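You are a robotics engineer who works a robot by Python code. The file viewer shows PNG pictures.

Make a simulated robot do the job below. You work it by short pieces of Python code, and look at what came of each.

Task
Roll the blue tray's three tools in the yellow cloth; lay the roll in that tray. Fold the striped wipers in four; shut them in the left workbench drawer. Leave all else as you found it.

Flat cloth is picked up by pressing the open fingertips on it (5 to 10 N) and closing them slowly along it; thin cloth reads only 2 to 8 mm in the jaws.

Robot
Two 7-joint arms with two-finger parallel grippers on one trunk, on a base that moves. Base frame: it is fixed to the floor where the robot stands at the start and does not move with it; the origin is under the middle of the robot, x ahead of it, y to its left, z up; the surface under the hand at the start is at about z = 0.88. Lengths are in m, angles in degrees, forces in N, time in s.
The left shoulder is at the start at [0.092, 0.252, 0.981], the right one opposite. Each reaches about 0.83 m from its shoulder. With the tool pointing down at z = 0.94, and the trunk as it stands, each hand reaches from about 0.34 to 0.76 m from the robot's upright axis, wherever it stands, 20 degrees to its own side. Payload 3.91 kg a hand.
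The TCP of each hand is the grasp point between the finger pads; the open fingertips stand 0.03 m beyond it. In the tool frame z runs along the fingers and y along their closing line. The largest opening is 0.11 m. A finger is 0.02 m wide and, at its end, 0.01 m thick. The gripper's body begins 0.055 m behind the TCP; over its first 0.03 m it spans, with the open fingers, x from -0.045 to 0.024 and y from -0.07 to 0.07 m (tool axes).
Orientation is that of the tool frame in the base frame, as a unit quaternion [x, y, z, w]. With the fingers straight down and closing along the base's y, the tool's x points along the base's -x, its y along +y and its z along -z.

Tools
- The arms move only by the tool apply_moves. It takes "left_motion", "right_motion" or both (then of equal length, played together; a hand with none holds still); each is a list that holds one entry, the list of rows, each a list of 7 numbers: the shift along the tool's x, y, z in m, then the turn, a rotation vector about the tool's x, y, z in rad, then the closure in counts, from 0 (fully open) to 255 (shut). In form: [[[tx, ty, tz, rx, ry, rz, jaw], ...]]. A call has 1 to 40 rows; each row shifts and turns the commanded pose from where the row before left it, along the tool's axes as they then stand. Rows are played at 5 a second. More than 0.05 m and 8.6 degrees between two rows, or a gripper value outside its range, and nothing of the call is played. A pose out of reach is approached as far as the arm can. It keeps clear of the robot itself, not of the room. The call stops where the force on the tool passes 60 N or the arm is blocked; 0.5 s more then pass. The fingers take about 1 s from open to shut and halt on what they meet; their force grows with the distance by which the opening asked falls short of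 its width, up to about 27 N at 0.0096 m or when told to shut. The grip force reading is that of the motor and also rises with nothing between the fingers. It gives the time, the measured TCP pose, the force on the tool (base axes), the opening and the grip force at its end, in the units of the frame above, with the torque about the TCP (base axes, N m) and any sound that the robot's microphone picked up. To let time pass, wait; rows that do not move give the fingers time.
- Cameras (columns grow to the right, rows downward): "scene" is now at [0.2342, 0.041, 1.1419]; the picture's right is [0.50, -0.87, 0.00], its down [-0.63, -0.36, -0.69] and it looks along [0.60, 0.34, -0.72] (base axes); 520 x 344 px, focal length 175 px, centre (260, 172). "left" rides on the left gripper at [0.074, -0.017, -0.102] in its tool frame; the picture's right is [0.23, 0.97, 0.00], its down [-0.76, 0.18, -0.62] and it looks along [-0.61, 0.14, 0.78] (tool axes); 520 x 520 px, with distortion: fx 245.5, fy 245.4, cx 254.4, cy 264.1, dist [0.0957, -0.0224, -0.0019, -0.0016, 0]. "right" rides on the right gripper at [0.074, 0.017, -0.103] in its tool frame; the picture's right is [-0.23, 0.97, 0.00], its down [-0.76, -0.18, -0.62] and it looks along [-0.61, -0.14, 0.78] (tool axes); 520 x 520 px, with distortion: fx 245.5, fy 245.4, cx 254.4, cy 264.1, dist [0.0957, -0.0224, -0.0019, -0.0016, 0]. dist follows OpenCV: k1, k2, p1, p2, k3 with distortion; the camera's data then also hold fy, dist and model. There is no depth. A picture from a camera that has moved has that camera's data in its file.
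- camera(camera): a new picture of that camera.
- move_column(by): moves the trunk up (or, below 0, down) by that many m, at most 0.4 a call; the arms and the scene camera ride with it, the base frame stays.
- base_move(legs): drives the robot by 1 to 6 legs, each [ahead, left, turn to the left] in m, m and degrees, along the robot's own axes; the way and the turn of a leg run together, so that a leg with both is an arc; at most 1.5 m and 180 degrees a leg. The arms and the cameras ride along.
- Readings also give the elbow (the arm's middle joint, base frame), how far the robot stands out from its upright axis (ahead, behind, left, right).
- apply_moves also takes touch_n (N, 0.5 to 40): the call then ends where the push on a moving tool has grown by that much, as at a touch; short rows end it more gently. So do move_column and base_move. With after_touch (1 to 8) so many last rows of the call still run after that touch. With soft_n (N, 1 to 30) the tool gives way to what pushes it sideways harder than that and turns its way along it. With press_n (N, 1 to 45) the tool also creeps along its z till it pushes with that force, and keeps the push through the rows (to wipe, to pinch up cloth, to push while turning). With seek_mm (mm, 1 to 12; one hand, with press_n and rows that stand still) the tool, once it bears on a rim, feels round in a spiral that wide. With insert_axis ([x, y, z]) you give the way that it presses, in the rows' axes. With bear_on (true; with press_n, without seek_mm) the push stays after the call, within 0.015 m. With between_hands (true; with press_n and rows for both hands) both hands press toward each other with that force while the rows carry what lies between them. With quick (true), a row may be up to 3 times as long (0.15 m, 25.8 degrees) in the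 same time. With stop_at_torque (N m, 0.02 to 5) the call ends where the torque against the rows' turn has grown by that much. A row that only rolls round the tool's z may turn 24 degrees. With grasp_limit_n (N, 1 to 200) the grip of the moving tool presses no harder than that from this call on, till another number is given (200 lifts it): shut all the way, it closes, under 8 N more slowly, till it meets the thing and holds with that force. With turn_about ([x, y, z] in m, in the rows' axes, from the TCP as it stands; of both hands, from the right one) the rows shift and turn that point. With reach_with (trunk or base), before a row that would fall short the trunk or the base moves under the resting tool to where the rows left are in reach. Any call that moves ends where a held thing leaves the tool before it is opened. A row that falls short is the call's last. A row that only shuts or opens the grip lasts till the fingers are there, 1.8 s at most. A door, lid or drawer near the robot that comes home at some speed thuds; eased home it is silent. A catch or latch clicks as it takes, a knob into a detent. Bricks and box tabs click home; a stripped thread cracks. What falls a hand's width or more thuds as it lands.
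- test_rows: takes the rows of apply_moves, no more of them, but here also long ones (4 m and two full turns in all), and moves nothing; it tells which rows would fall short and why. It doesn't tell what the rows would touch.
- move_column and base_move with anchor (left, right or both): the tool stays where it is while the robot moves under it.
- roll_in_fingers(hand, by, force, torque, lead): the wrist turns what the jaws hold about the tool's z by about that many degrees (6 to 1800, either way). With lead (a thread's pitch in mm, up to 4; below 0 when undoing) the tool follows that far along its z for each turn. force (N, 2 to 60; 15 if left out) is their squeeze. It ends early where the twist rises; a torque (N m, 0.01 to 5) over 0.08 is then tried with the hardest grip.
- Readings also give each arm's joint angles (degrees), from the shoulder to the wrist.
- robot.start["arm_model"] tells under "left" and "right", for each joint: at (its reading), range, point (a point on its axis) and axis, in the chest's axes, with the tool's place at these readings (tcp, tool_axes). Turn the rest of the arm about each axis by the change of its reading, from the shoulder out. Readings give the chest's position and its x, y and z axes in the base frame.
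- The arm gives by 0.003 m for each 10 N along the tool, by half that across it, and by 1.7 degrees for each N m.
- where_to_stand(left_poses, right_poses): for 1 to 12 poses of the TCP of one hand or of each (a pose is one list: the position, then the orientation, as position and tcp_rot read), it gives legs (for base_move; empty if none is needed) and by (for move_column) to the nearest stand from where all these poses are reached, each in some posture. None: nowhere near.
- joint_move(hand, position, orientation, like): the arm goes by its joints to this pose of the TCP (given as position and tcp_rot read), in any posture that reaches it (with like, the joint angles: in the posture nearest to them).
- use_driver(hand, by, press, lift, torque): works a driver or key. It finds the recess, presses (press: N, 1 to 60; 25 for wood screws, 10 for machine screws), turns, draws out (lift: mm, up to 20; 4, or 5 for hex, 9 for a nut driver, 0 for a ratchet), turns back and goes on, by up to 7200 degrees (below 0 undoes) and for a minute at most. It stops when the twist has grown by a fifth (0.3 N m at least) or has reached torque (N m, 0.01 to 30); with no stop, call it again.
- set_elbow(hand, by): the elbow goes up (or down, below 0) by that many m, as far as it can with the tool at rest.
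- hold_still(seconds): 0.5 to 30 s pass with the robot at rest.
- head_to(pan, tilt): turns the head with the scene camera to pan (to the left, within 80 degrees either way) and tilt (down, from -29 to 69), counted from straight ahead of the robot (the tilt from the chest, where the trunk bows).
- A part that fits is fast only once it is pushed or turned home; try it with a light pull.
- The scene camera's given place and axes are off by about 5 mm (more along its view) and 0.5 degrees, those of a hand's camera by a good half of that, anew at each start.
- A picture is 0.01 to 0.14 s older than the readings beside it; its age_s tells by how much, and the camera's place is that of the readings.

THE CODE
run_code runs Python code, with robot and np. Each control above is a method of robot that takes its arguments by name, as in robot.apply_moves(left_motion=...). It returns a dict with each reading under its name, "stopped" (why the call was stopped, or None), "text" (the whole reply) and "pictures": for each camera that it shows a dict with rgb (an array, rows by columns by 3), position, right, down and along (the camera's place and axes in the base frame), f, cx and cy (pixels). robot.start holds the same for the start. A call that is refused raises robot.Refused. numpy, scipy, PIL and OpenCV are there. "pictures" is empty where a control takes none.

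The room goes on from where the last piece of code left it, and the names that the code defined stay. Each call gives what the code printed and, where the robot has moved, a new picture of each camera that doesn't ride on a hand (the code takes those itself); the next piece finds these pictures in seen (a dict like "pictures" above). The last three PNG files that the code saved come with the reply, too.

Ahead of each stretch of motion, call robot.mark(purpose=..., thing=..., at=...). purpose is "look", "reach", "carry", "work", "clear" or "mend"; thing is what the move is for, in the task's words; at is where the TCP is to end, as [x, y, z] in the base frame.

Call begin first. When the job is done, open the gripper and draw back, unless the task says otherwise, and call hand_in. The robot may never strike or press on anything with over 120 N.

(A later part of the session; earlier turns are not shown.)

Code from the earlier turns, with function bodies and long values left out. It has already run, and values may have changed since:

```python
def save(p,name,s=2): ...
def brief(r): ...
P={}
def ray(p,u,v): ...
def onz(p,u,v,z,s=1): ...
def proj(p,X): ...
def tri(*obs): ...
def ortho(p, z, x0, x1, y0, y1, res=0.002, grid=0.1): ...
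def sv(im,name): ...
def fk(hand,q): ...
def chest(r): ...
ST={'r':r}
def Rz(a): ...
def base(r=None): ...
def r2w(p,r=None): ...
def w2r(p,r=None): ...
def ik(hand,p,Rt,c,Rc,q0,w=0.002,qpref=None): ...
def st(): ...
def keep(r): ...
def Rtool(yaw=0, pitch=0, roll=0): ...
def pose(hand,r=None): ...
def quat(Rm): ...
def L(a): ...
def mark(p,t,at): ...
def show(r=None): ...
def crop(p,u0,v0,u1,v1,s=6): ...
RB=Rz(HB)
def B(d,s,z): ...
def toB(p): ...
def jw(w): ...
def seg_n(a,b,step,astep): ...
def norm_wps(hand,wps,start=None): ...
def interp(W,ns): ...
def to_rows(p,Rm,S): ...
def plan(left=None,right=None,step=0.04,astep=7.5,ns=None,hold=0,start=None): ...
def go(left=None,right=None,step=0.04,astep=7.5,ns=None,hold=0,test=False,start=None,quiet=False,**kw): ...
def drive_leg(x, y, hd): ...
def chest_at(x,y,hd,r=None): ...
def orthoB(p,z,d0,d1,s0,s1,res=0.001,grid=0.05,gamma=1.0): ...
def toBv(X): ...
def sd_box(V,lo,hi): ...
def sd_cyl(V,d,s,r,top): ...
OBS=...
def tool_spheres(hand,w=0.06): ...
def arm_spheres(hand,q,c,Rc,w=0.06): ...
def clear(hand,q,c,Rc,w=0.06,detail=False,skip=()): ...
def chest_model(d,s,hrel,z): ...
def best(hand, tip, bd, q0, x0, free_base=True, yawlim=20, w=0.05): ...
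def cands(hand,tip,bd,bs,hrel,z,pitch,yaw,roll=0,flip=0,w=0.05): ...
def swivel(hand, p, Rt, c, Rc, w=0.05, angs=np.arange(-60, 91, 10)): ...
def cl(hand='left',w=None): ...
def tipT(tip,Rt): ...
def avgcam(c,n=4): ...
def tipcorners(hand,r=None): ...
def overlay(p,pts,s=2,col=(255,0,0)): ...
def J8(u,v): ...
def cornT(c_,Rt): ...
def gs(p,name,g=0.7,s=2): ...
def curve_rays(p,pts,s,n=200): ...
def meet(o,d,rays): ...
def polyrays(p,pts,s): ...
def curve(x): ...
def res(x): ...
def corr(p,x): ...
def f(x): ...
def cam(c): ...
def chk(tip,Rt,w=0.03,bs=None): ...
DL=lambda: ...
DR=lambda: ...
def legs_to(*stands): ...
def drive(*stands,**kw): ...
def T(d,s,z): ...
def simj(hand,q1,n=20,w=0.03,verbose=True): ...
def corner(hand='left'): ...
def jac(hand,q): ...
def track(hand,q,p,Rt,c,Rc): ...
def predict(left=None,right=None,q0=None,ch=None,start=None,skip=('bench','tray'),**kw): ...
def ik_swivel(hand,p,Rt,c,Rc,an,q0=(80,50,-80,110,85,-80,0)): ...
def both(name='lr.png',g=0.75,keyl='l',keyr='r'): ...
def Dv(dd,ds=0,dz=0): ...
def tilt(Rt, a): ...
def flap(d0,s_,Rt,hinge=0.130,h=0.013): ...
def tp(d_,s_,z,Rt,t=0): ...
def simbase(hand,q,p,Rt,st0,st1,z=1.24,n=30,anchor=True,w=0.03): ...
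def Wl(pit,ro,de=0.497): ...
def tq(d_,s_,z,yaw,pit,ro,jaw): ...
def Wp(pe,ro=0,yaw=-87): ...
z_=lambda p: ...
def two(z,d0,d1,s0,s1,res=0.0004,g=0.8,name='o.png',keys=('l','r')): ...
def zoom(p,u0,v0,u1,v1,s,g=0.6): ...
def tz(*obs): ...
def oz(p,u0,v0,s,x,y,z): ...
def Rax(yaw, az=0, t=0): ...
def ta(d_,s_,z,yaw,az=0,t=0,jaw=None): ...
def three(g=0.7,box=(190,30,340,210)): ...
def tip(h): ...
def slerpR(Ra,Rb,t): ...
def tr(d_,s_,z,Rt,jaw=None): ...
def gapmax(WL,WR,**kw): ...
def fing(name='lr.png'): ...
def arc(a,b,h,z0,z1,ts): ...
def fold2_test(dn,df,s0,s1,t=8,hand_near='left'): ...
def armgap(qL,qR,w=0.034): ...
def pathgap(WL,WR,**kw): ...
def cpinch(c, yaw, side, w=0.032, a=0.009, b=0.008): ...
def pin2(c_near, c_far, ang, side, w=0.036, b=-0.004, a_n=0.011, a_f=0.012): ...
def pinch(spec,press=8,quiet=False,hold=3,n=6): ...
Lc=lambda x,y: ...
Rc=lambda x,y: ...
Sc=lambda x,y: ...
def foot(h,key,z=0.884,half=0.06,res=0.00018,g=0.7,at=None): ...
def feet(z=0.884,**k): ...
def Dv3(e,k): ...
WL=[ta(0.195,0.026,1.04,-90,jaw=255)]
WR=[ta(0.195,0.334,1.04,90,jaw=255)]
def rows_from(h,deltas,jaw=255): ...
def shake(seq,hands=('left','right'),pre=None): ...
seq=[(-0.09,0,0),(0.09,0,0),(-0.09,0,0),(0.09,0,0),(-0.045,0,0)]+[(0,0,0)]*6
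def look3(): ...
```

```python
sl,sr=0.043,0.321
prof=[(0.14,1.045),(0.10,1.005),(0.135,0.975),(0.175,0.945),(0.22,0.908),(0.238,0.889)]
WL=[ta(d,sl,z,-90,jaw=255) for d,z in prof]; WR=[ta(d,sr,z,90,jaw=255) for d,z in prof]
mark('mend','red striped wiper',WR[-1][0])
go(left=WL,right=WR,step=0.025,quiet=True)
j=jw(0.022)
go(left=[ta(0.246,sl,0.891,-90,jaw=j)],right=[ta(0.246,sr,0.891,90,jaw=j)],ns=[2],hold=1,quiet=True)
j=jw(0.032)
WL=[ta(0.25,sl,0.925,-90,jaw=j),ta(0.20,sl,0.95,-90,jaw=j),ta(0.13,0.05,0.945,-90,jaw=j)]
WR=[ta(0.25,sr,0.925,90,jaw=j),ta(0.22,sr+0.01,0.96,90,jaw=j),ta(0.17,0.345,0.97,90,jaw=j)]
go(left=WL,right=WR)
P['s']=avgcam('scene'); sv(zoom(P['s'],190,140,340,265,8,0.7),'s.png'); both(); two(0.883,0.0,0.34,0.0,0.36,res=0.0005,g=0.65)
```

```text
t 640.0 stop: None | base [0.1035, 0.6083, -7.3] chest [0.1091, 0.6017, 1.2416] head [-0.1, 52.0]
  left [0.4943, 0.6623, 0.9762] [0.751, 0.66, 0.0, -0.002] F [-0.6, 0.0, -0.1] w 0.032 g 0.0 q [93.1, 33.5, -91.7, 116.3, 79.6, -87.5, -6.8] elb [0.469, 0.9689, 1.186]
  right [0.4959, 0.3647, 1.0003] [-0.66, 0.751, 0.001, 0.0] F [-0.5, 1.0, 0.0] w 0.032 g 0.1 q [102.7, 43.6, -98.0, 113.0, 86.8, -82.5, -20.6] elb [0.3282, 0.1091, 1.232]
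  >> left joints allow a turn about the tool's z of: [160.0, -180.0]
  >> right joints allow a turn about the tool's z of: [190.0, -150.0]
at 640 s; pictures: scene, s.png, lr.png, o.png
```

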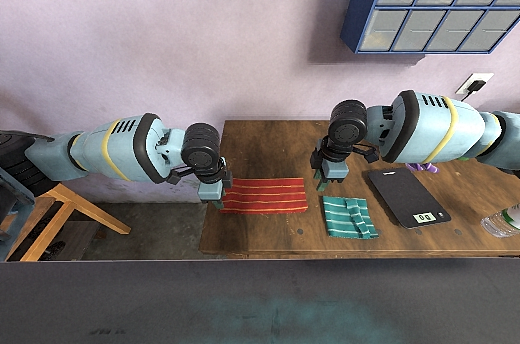

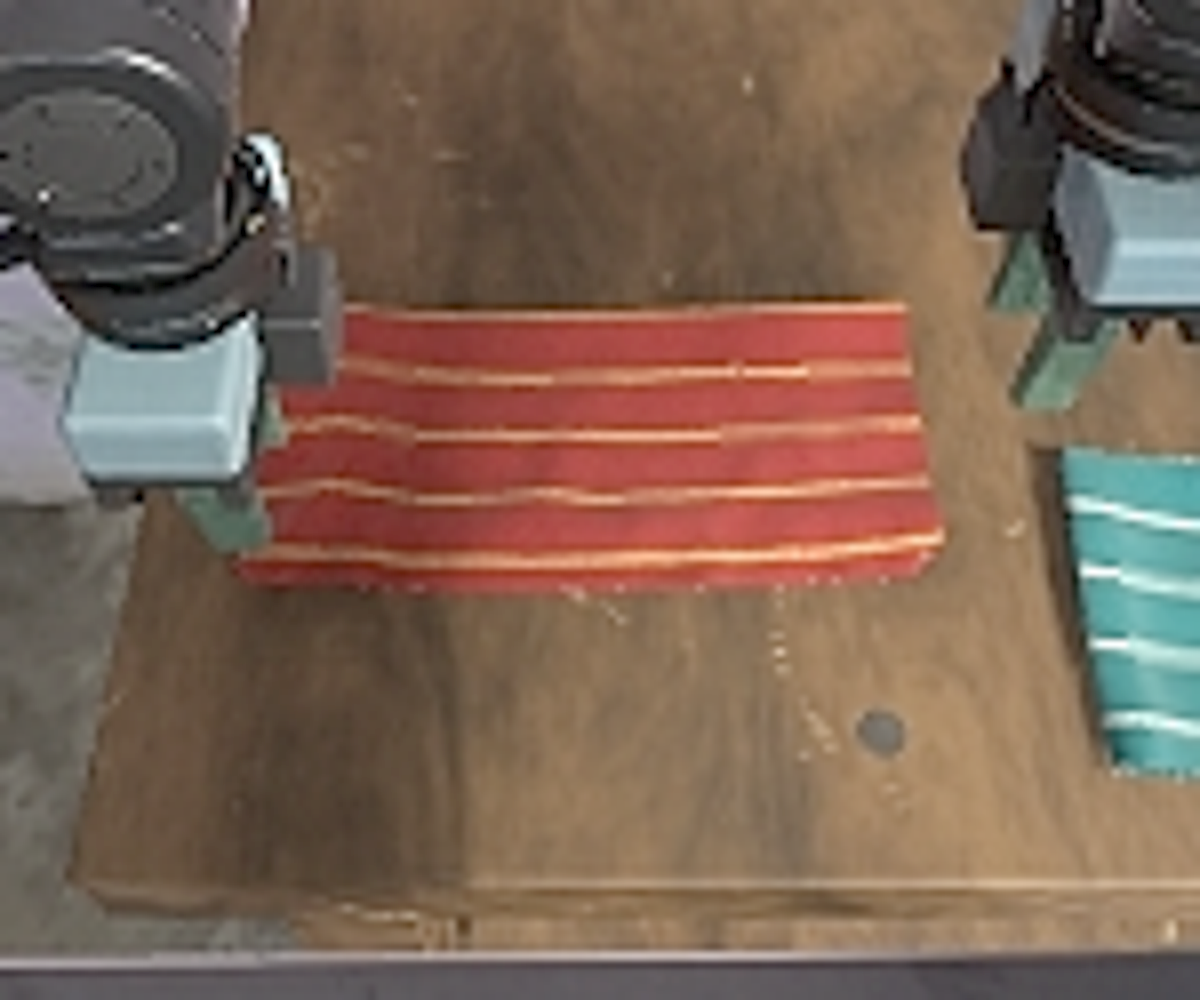

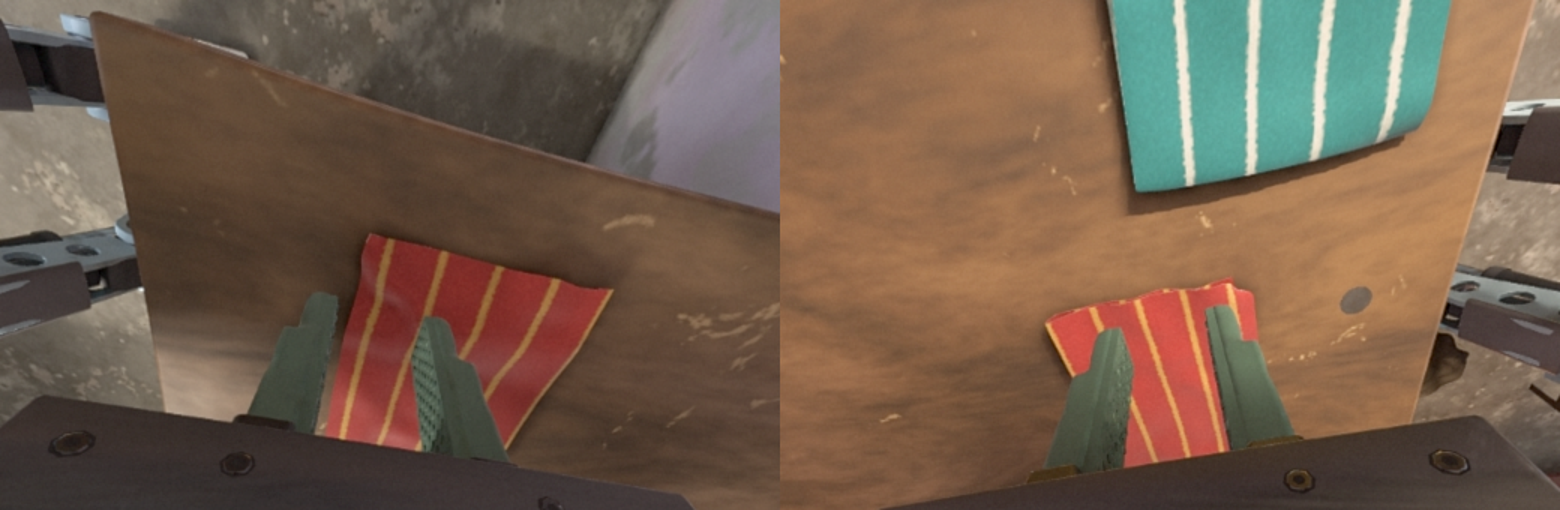

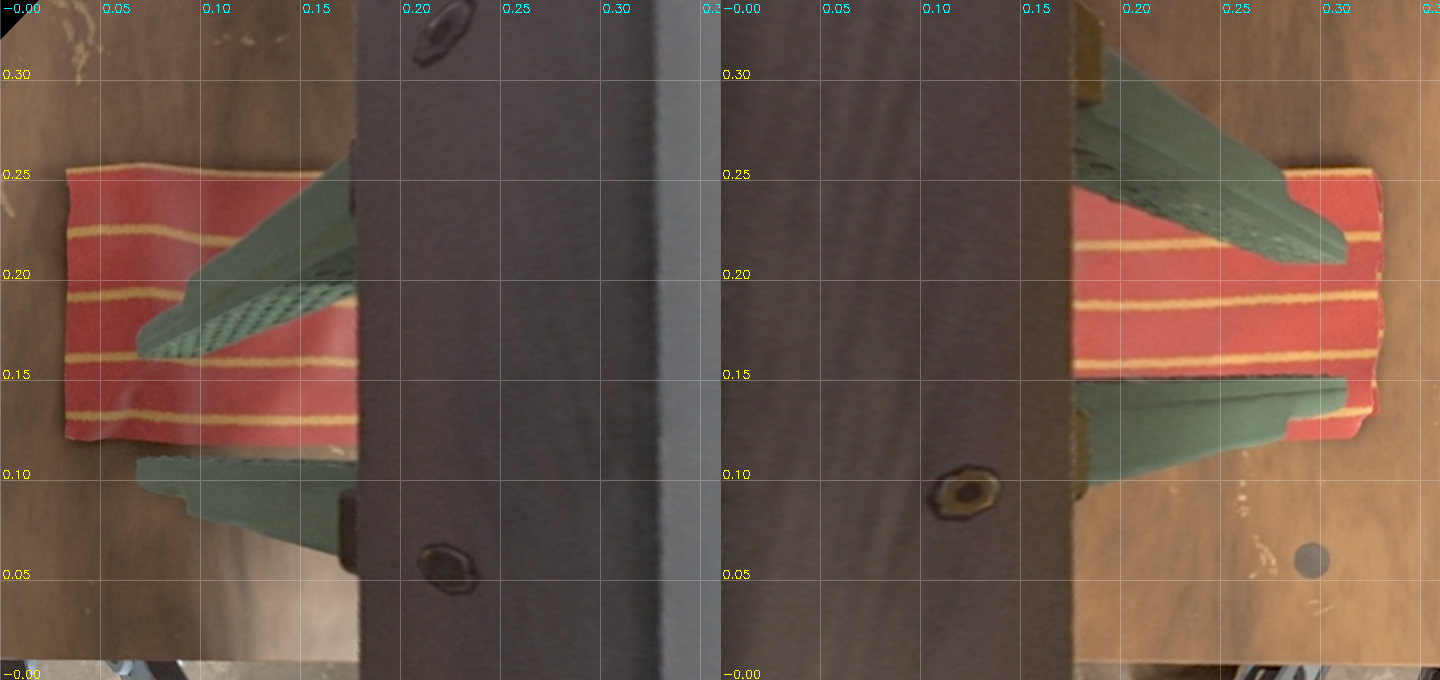

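```python
P['l']=avgcam('left'); P['r']=avgcam('right')
sv(zoom(P['r'],165,170,335,250,10,0.8),'r.png'); sv(zoom(P['l'],215,140,425,300,8,0.5),'l.png'); sv(zoom(P['s'],212,170,315,222,16,0.7),'s.png')
```

```text
at 640 s; pictures: r.png, l.png, s.png
```

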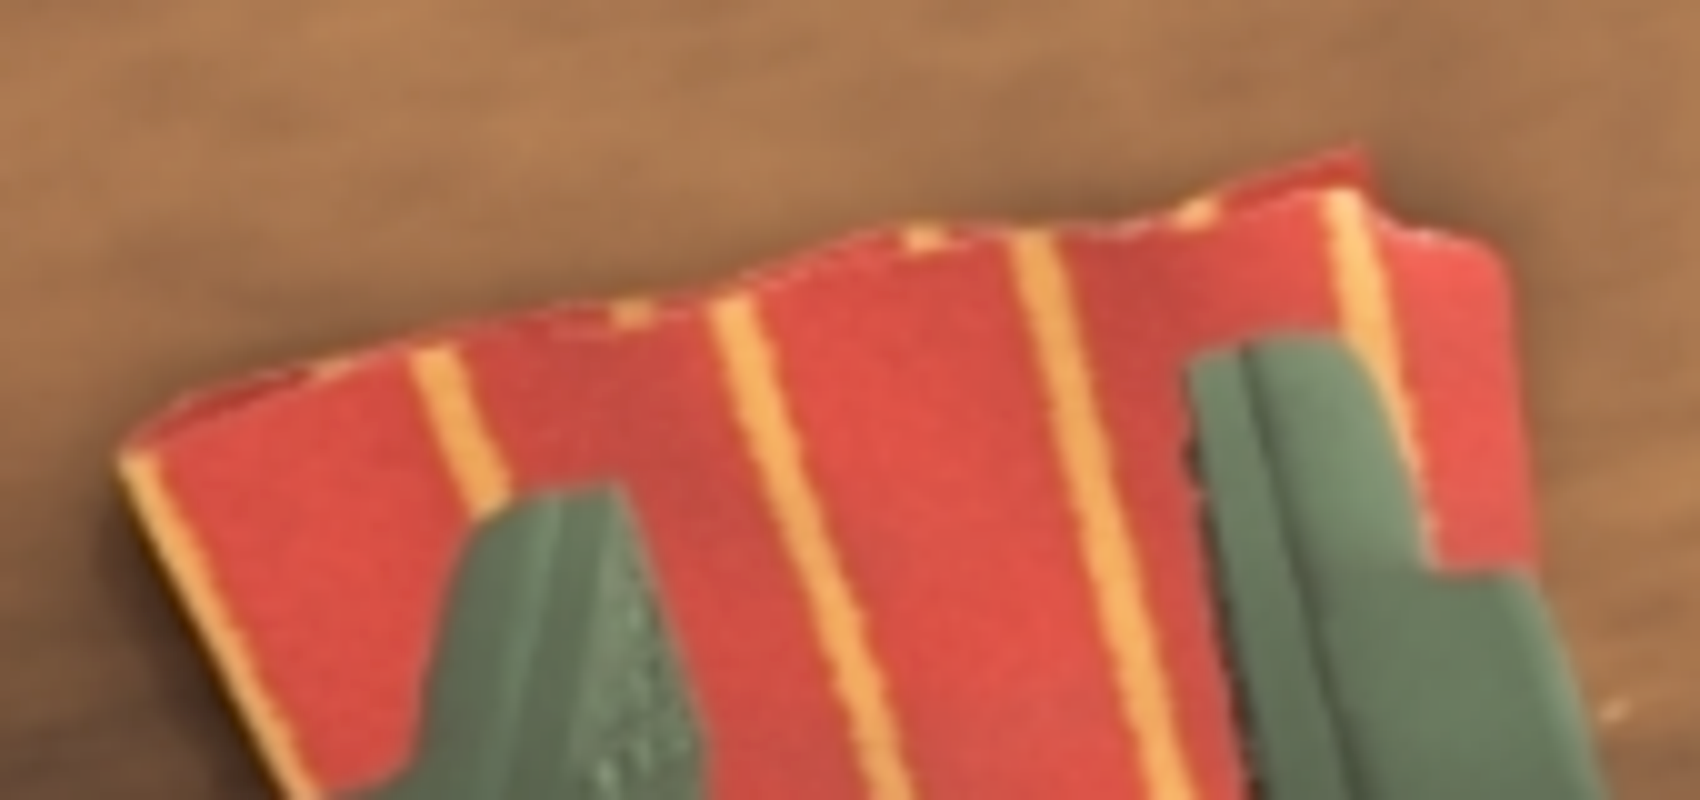

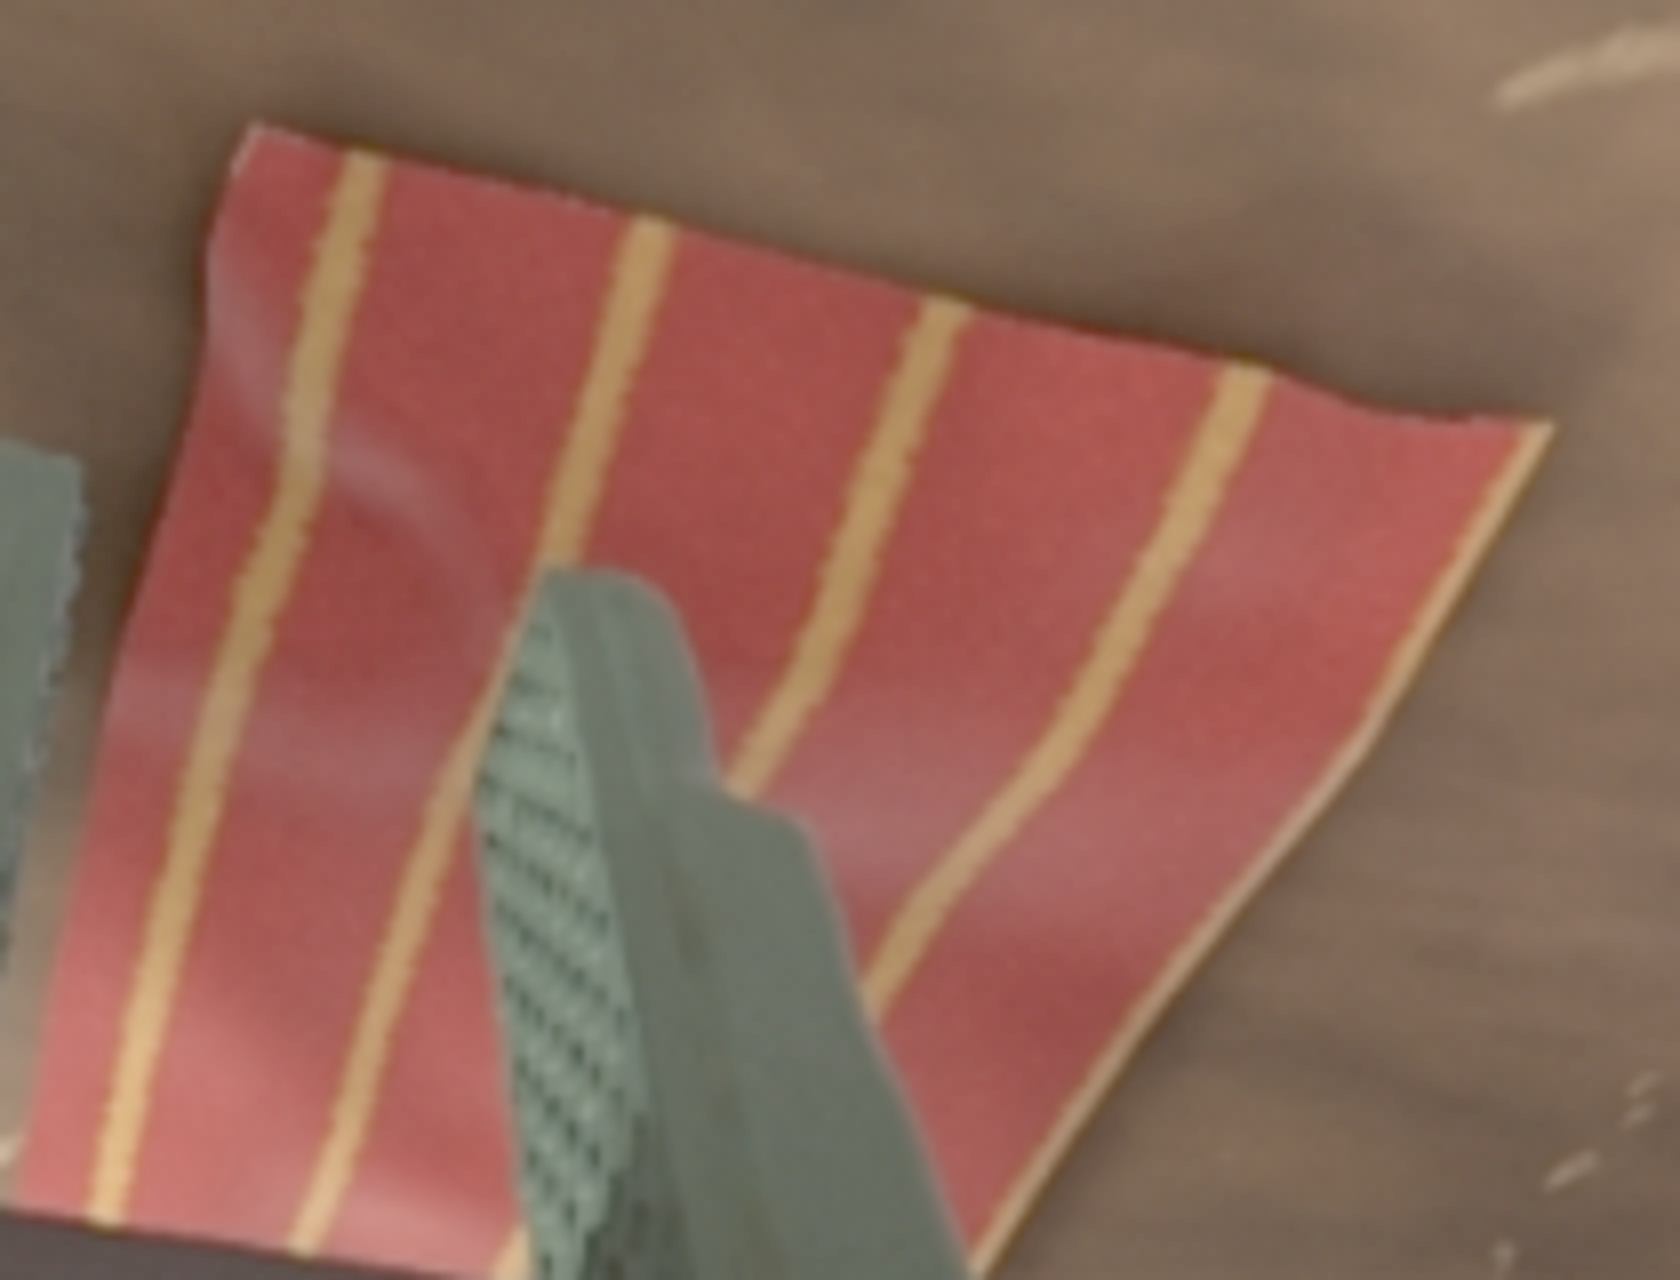

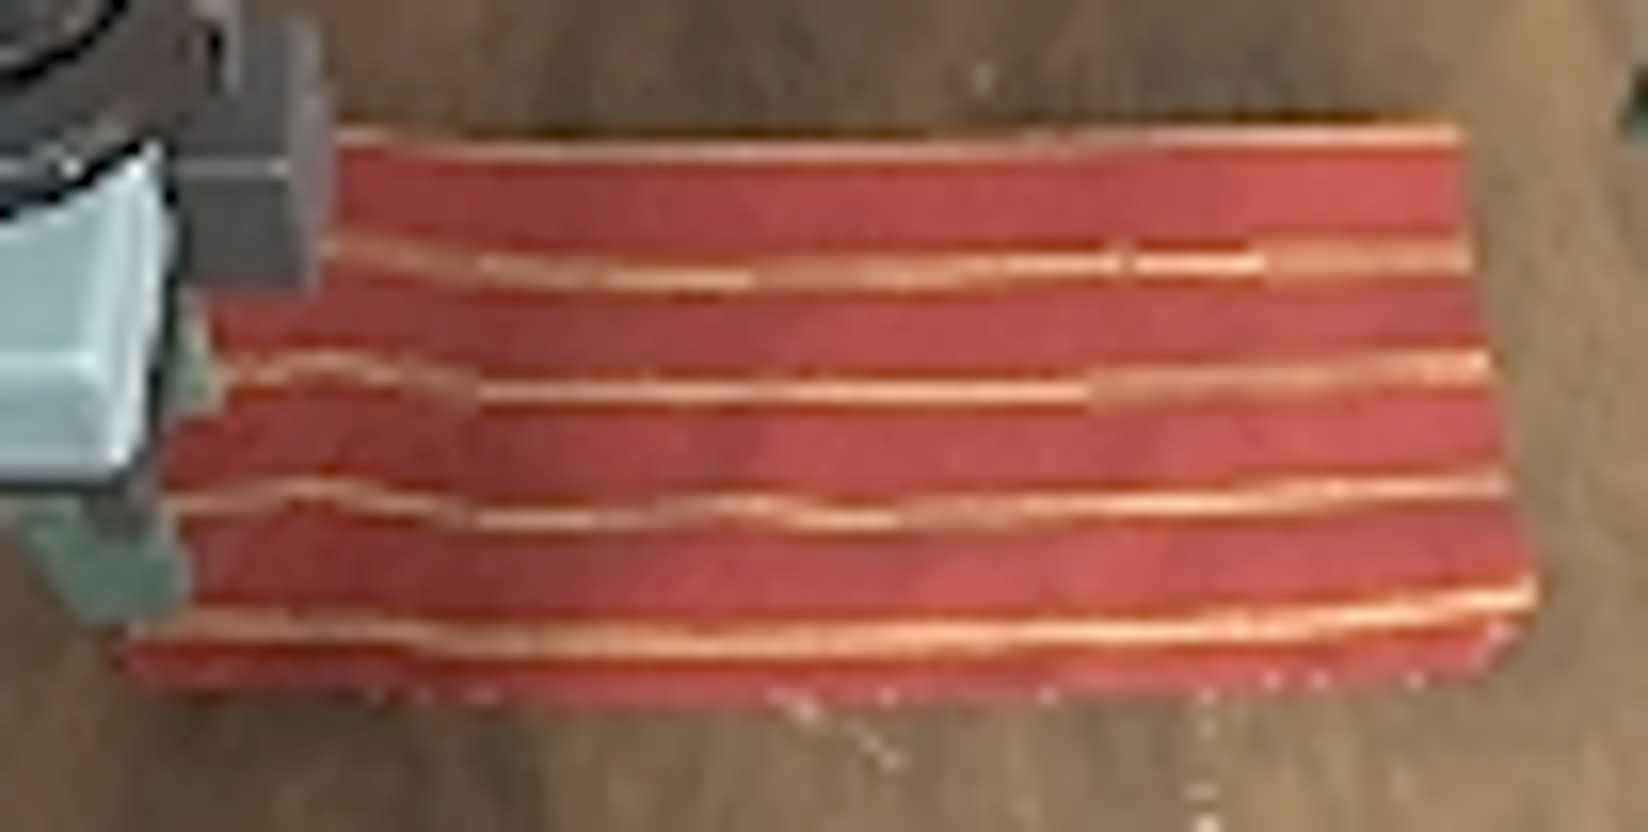

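```python
print(OBS)
print([l for l in ST['r']['text'].split('\n') if 'stands' in l or 'trunk' in l])
for tgt in [(0.30,0.82,0.89,135,45,30),(0.30,0.82,0.89,135,45,40),(0.33,0.84,0.89,135,45,45)]:
    W=[ta(0.22,0.55,1.02,110,45,15),ta(tgt[0]-0.03,tgt[1]-0.04,1.0,*tgt[3:]),ta(*tgt)]
    go(right=W,test=True)
```

```text
{'oven': <function <lambda> at 0x7f21e4848180>, 'ovhandle': <function <lambda> at 0x7f21e4be1260>, 'plate': <function <lambda> at 0x7f21e4be1300>, 'wall': <function <lambda> at 0x7f21e4be1120>, 'oil': <function <lambda> at 0x7f21e4be3a60>, 'tin': <function <lambda> at 0x7f21e4be14e0>, 'bottle': <function <lambda> at 0x7f21e4be1580>, 'cup': <function <lambda> at 0x7f21e4be1620>, 'cab': <function <lambda> at 0x7f21e4be16c0>, 'plug': <function <lambda> at 0x7f21e4be39c0>, 'bench': <function <lambda> at 0x7f21e4be1800>, 'tray': <function <lambda> at 0x7f21e45d3240>, 'spout': <function <lambda> at 0x7f21e4be1440>}
['trunk travel left (down, up): [-0.49, 0.025]', 'stands out: [0.48, 0.28, 0.47, 0.53]']
16 rows: every row is in reach
16 rows: every row is in reach
17 rows: every row is in reach
at 640 s; pictures: scene
```

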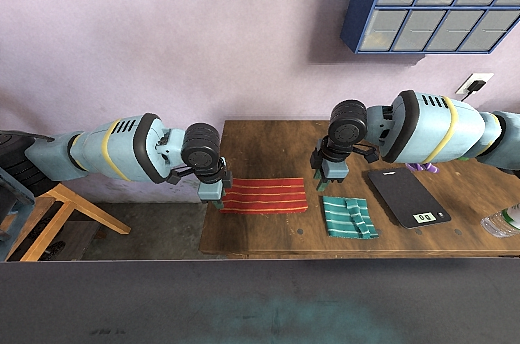

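```python
j=jw(0.04)
W=[ta(0.22,0.55,1.02,110,45,15,jaw=j),ta(0.285,0.80,0.975,135,45,28,jaw=j)]
predict(right=W+[ta(0.30,0.83,0.885,135,45,28,jaw=j)])
mark('reach','purple striped wiper',ta(0.30,0.83,0.89,135,45,28)[0])
go(right=W); cl('right')
P['r']=avgcam('right'); sv(zoom(P['r'],60,0,460,320,4,0.8),'r.png'); sv(orthoB(P['r'],0.89,0.22,0.54,0.66,1.0,res=0.0004,gamma=0.8),'o.png')
```

```text
pred right q [  94.   63. -107.   58.   77.  -46. -128.] elb [-0.051  0.695  1.199] clear (0.013, {'bottle': (0.042, 20), 'cup': (0.05, 6), 'spout': (0.013, 14)}) err 0.0 limit (29, 6) minj6 46
t 643.2 stop: None | base [0.1035, 0.6083, -7.3] chest [0.1102, 0.6017, 1.2408] head [-0.1, 52.0]
  left [0.4946, 0.6626, 0.9763] [0.752, 0.659, -0.002, -0.003] F [-0.5, 0.0, -0.4] w 0.032 g 0.1 q [94.2, 33.5, -92.4, 116.4, 80.3, -86.9, -6.7] elb [0.471, 0.969, 1.189]
  right [0.5431, -0.0898, 1.0031] [0.871, -0.429, 0.217, 0.108] F [-0.3, 0.5, -0.1] w 0.0389 g 0.1 q [106.3, 71.1, -106.1, 75.7, 70.2, -60.6, -122.1] elb [0.1908, 0.029, 1.2351]
  >> right joints allow a turn about the tool's z of: [290.0, -50.0]
  TCP [0.2758 0.7897 1.0031] elb [-0.0889  0.7176  1.2351] base [-0.2506  0.1545  0.    ] 0.2 {}
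at 643 s; pictures: scene, r.png, o.png
```

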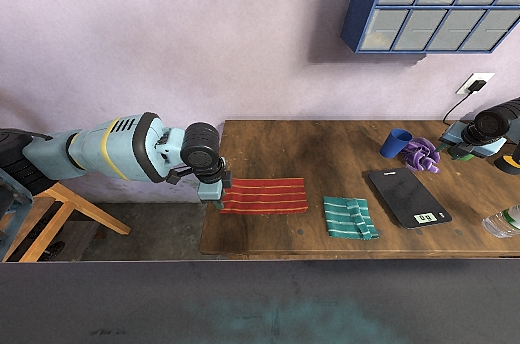

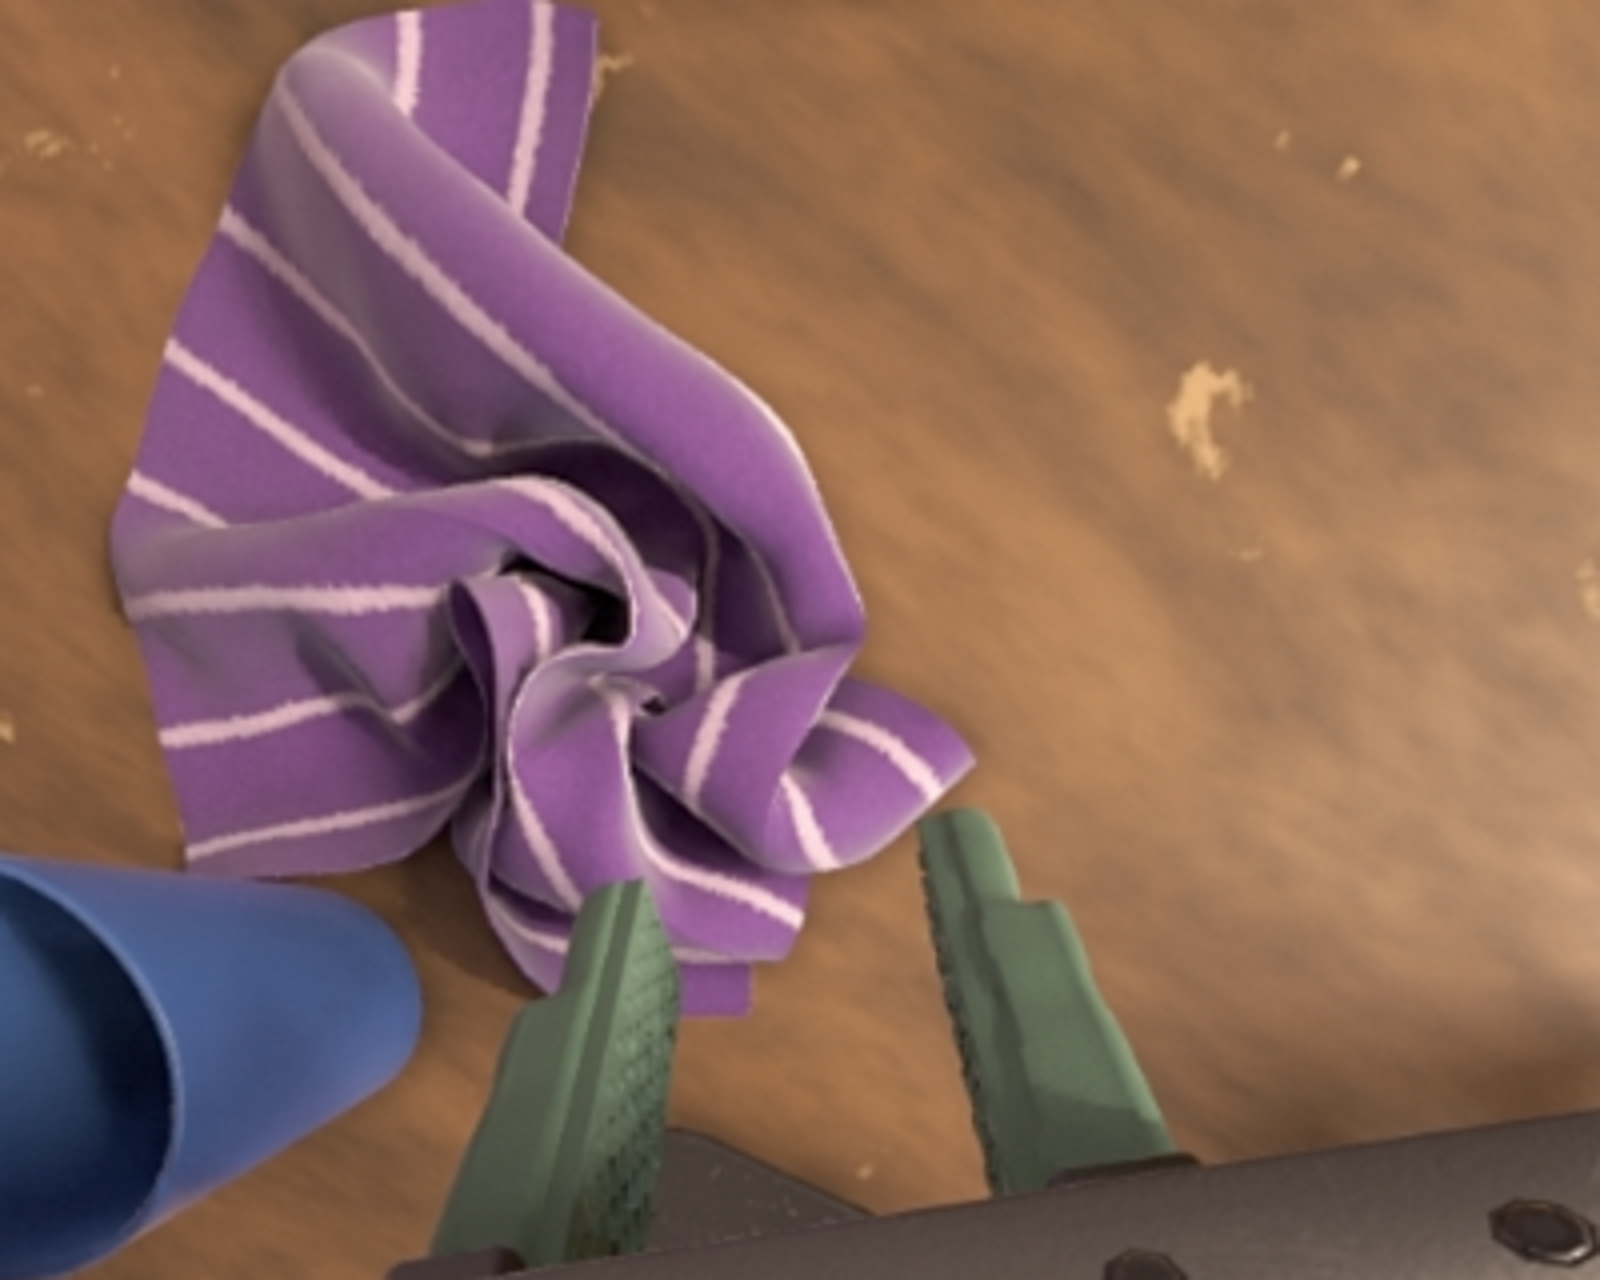

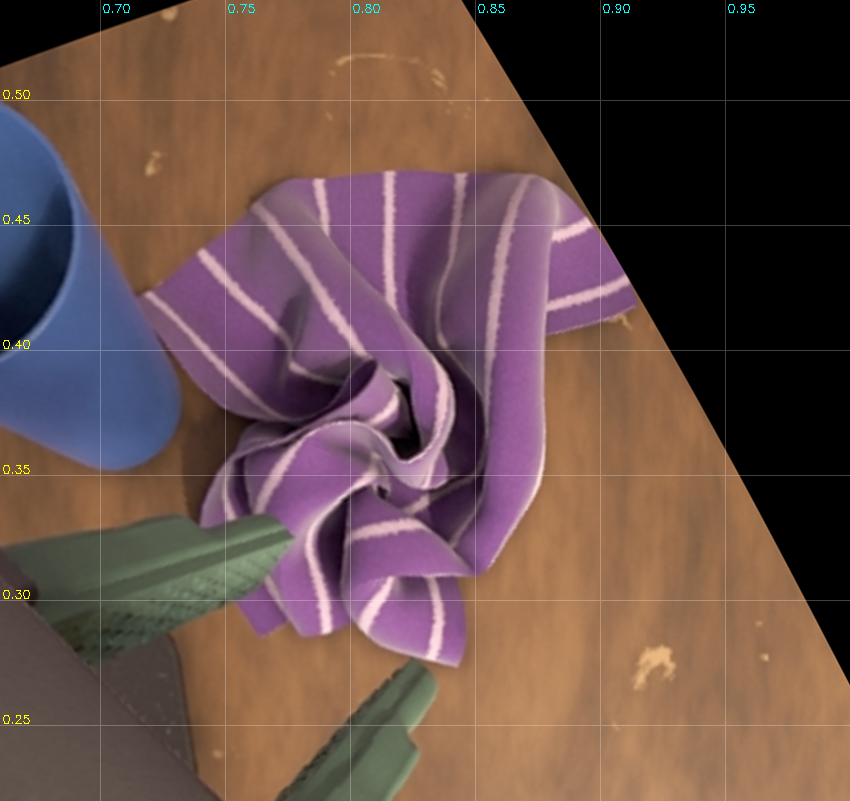

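```python
P['s']=avgcam('scene'); sv(zoom(P['s'],390,125,460,185,18,0.7),'s.png'); P['rp']=P['r']; sv(zoom(P['r'],200,130,330,270,8,0.8),'r.png')
```

```text
at 643 s; pictures: s.png, r.png
```

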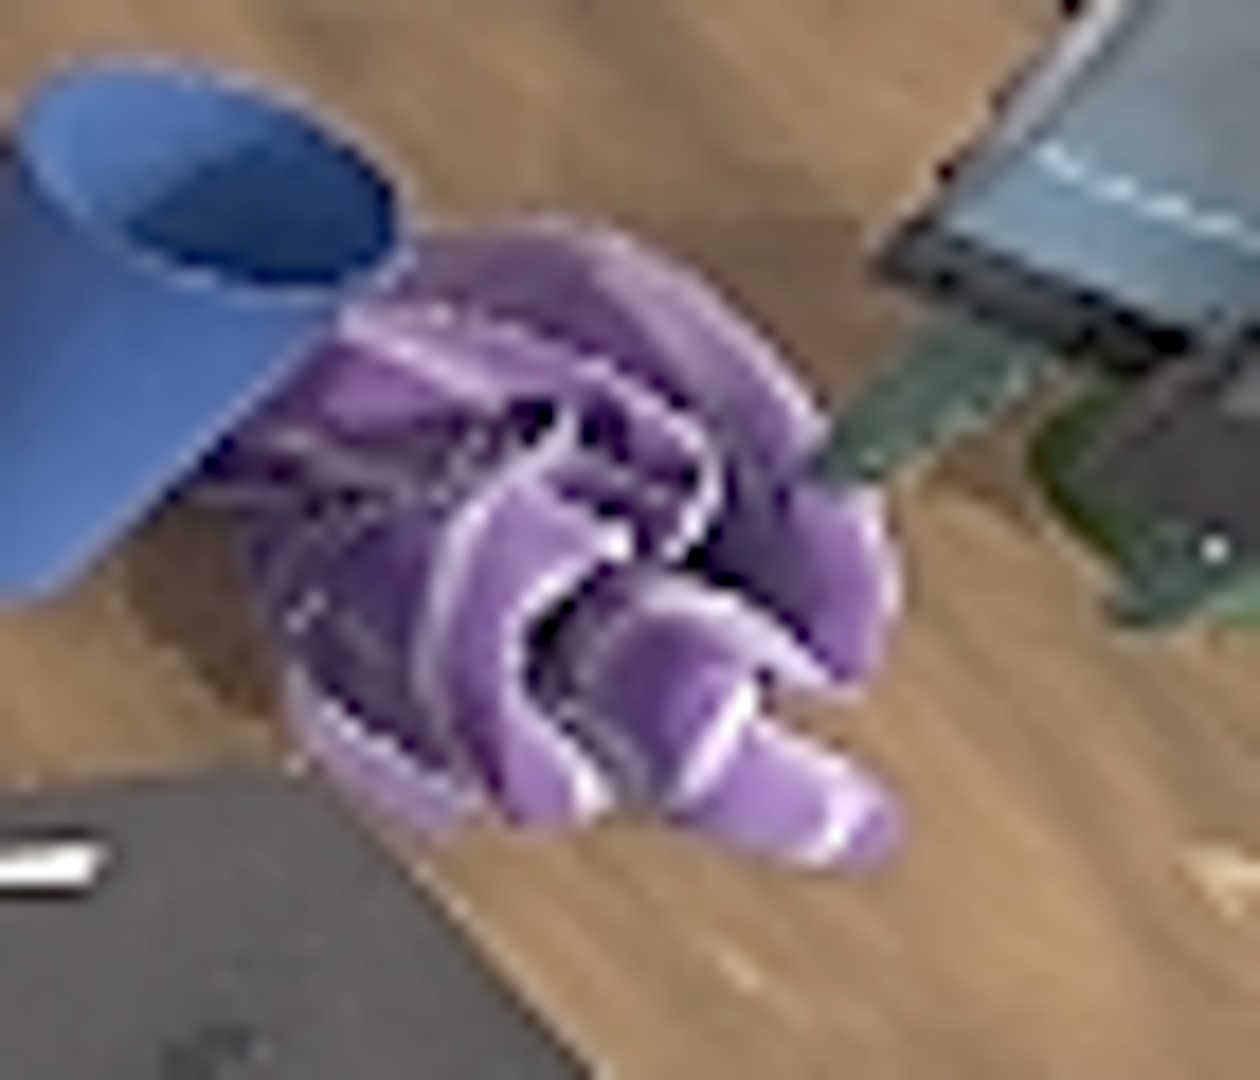

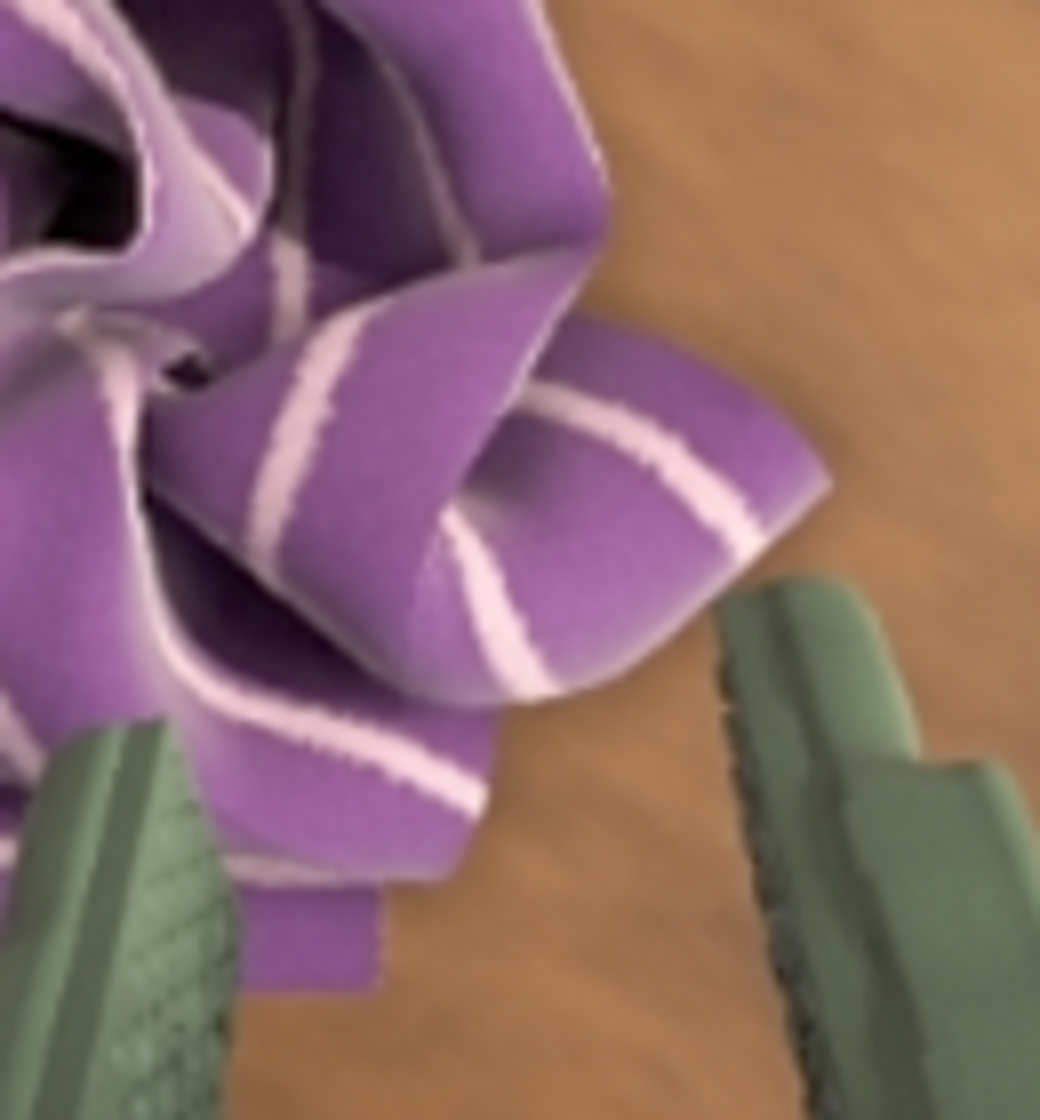

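```python
Rc=lambda x,y:(P['r'],200,130,8,x,y); Sc=lambda x,y:(P['s'],390,125,18,x,y)
print(tz(Rc(830,482),Sc(885,868)),tz(Rc(750,550),Sc(815,860)),tz(Rc(535,692),Sc(680,800)))
print(oz(*Rc(830,482),0.882),oz(*Rc(535,692),0.884))
g=np.array([[d,s,z] for d in np.arange(0.2,0.5,0.01) for s in np.arange(0.8,1.05,0.01) for z in np.arange(0.95,1.15,0.01)])
try:
    v=OBS['spout'](g); print('bench',g[v<0.002].min(0),g[v<0.002].max(0))
except Exception as e:
    print(e)
    v=OBS['spout'](np.array([B(*x) for x in g])); print('world',g[v<0.002].min(0),g[v<0.002].max(0))
predict(right=[ta(0.290,0.828,0.886,135,45,28,jaw=jw(0.04))])
```

```text
(array([0.2769, 0.8415, 0.8829]), [0.004, 0.004]) (array([0.2804, 0.8304, 0.8809]), [0.0041, 0.0041]) (array([0.2921, 0.8031, 0.8869]), [0.0034, 0.0034])
[0.2735 0.8439 0.882 ] [0.2893 0.8048 0.884 ]
bench [0.33 0.87 0.95] [0.42 0.99 1.08]
  pred right q [  95.   65. -109.   62.   75.  -46. -125.] elb [-0.061  0.702  1.203] clear (0.023, {'bottle': (0.037, 20), 'cup': (0.056, 6), 'spout': (0.023, 14)}) err 0.0 limit (38, 3) minj6 46
at 643 s; pictures: none, as the robot has not moved
```

```python
j=jw(0.038)
go(right=[ta(0.289,0.822,0.925,135,45,28,jaw=j),ta(0.293,0.830,0.889,135,45,28,jaw=j)],quiet=True)
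r=pinch({'right':np.zeros(3)},press=6,n=6)
P['r']=cam('right'); sv(zoom(P['r'],120,80,400,300,4,0.8),'r.png')
W=[ta(0.287,0.825,0.93,135,45,28,jaw=255),ta(0.275,0.81,1.05,135,45,35,jaw=255),ta(0.255,0.77,1.18,140,55,45,jaw=255),ta(0.235,0.68,1.29,150,70,55,jaw=255),ta(0.215,0.47,1.29,160,90,50,jaw=255)]
predict(right=W); go(right=W,test=True)
```

```text
t 649.2 stop: None | base [0.1035, 0.6083, -7.3] chest [0.11, 0.602, 1.2408] head [-0.1, 52.0]
  left [0.4945, 0.6628, 0.976] [0.752, 0.659, -0.002, -0.003] F [-0.4, -0.1, -0.6] w 0.032 g 0.0 q [94.2, 33.5, -92.4, 116.4, 80.3, -86.9, -6.7] elb [0.4711, 0.969, 1.1882]
  right [0.5489, -0.1231, 0.9115] [0.87, -0.429, 0.219, 0.106] F [-0.2, -0.8, 5.7] w 0.002 g 19.1 q [92.8, 64.0, -105.4, 59.0, 75.4, -46.2, -127.8] elb [0.2261, 0.0439, 1.197]
  >> right joints allow a turn about the tool's z of: [300.0, -40.0]
  !! right off by [ 0.0023 -0.0022 -0.0035]
  pred right q [ 133.   69.  -83.  127.   77.  -85. -102.] elb [-0.1    0.713  1.311] clear (0.022, {'bottle': (0.038, 20), 'cup': (0.055, 6), 'spout': (0.022, 14)}) err 0.0 limit (17, 4) minj6 50
20 rows: every row is in reach
at 649 s; pictures: scene, r.png
```

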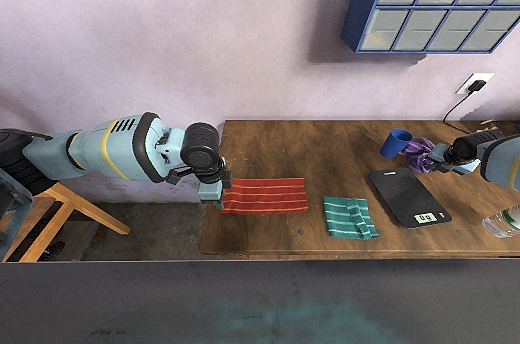

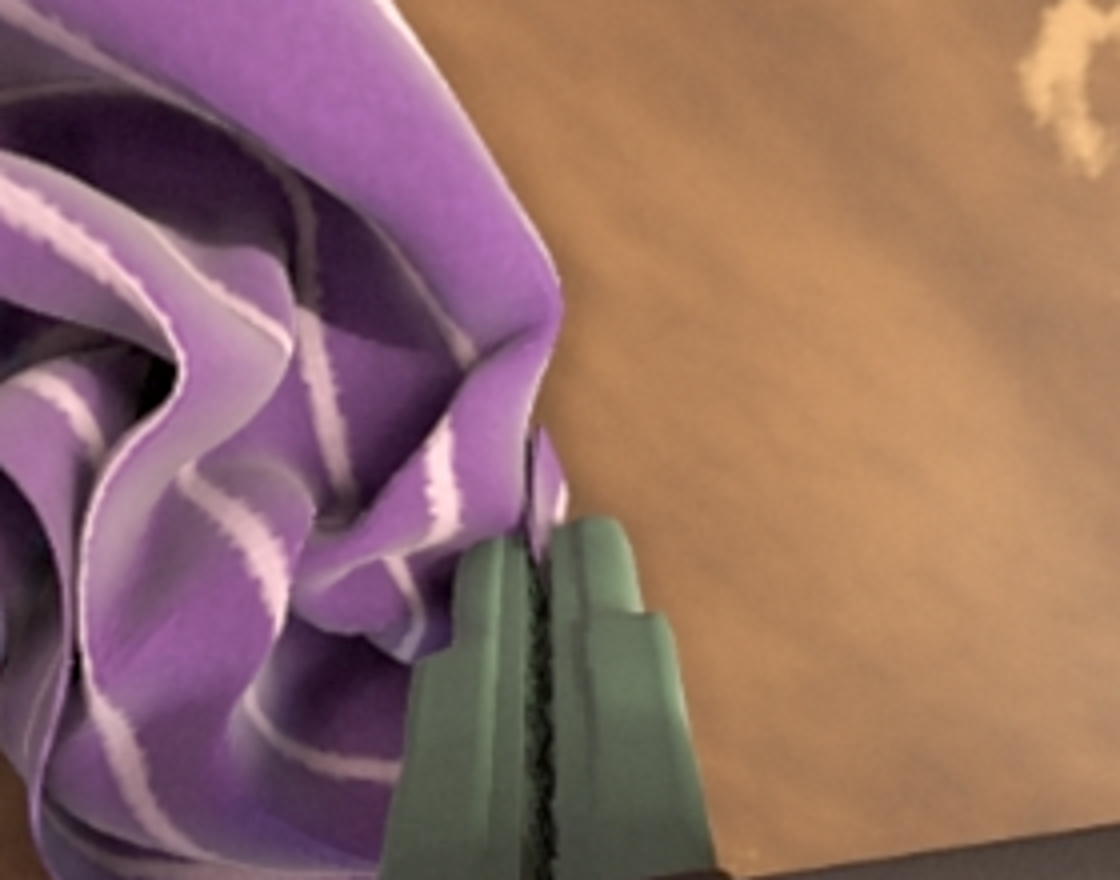

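```python
W=[ta(0.287,0.825,0.93,135,45,28,jaw=255),ta(0.275,0.82,1.05,135,45,35,jaw=255),ta(0.255,0.80,1.18,140,55,45,jaw=255),ta(0.235,0.74,1.28,145,65,52,jaw=255)]
mark('carry','purple striped wiper',ta(0.215,0.47,1.29,160,90,50)[0])
go(right=W,step=0.035)
P['s']=cam('scene'); sv(zoom(P['s'],300,40,520,240,6,0.7),'s.png'); P['r']=cam('right'); sv(zoom(P['r'],0,0,520,400,2,0.8),'r.png')
```

```text
t 652.3 stop: None | base [0.1035, 0.6083, -7.3] chest [0.1102, 0.6018, 1.2408] head [-0.1, 52.0]
  left [0.4947, 0.6627, 0.9761] [0.752, 0.659, -0.002, -0.003] F [-0.5, 0.0, -0.6] w 0.032 g 0.2 q [94.2, 33.5, -92.4, 116.4, 80.3, -86.9, -6.7] elb [0.4712, 0.9691, 1.189]
  right [0.4905, -0.0217, 1.2953] [0.839, -0.324, 0.428, 0.087] F [-0.2, 0.2, -0.1] w 0.002 g 18.3 q [121.4, 86.1, -77.3, 106.0, 64.5, -80.9, -129.2] elb [0.1009, 0.0159, 1.259]
  >> right joints allow a turn about the tool's z of: [300.0, -40.0]
at 654 s; pictures: scene, s.png, r.png
```

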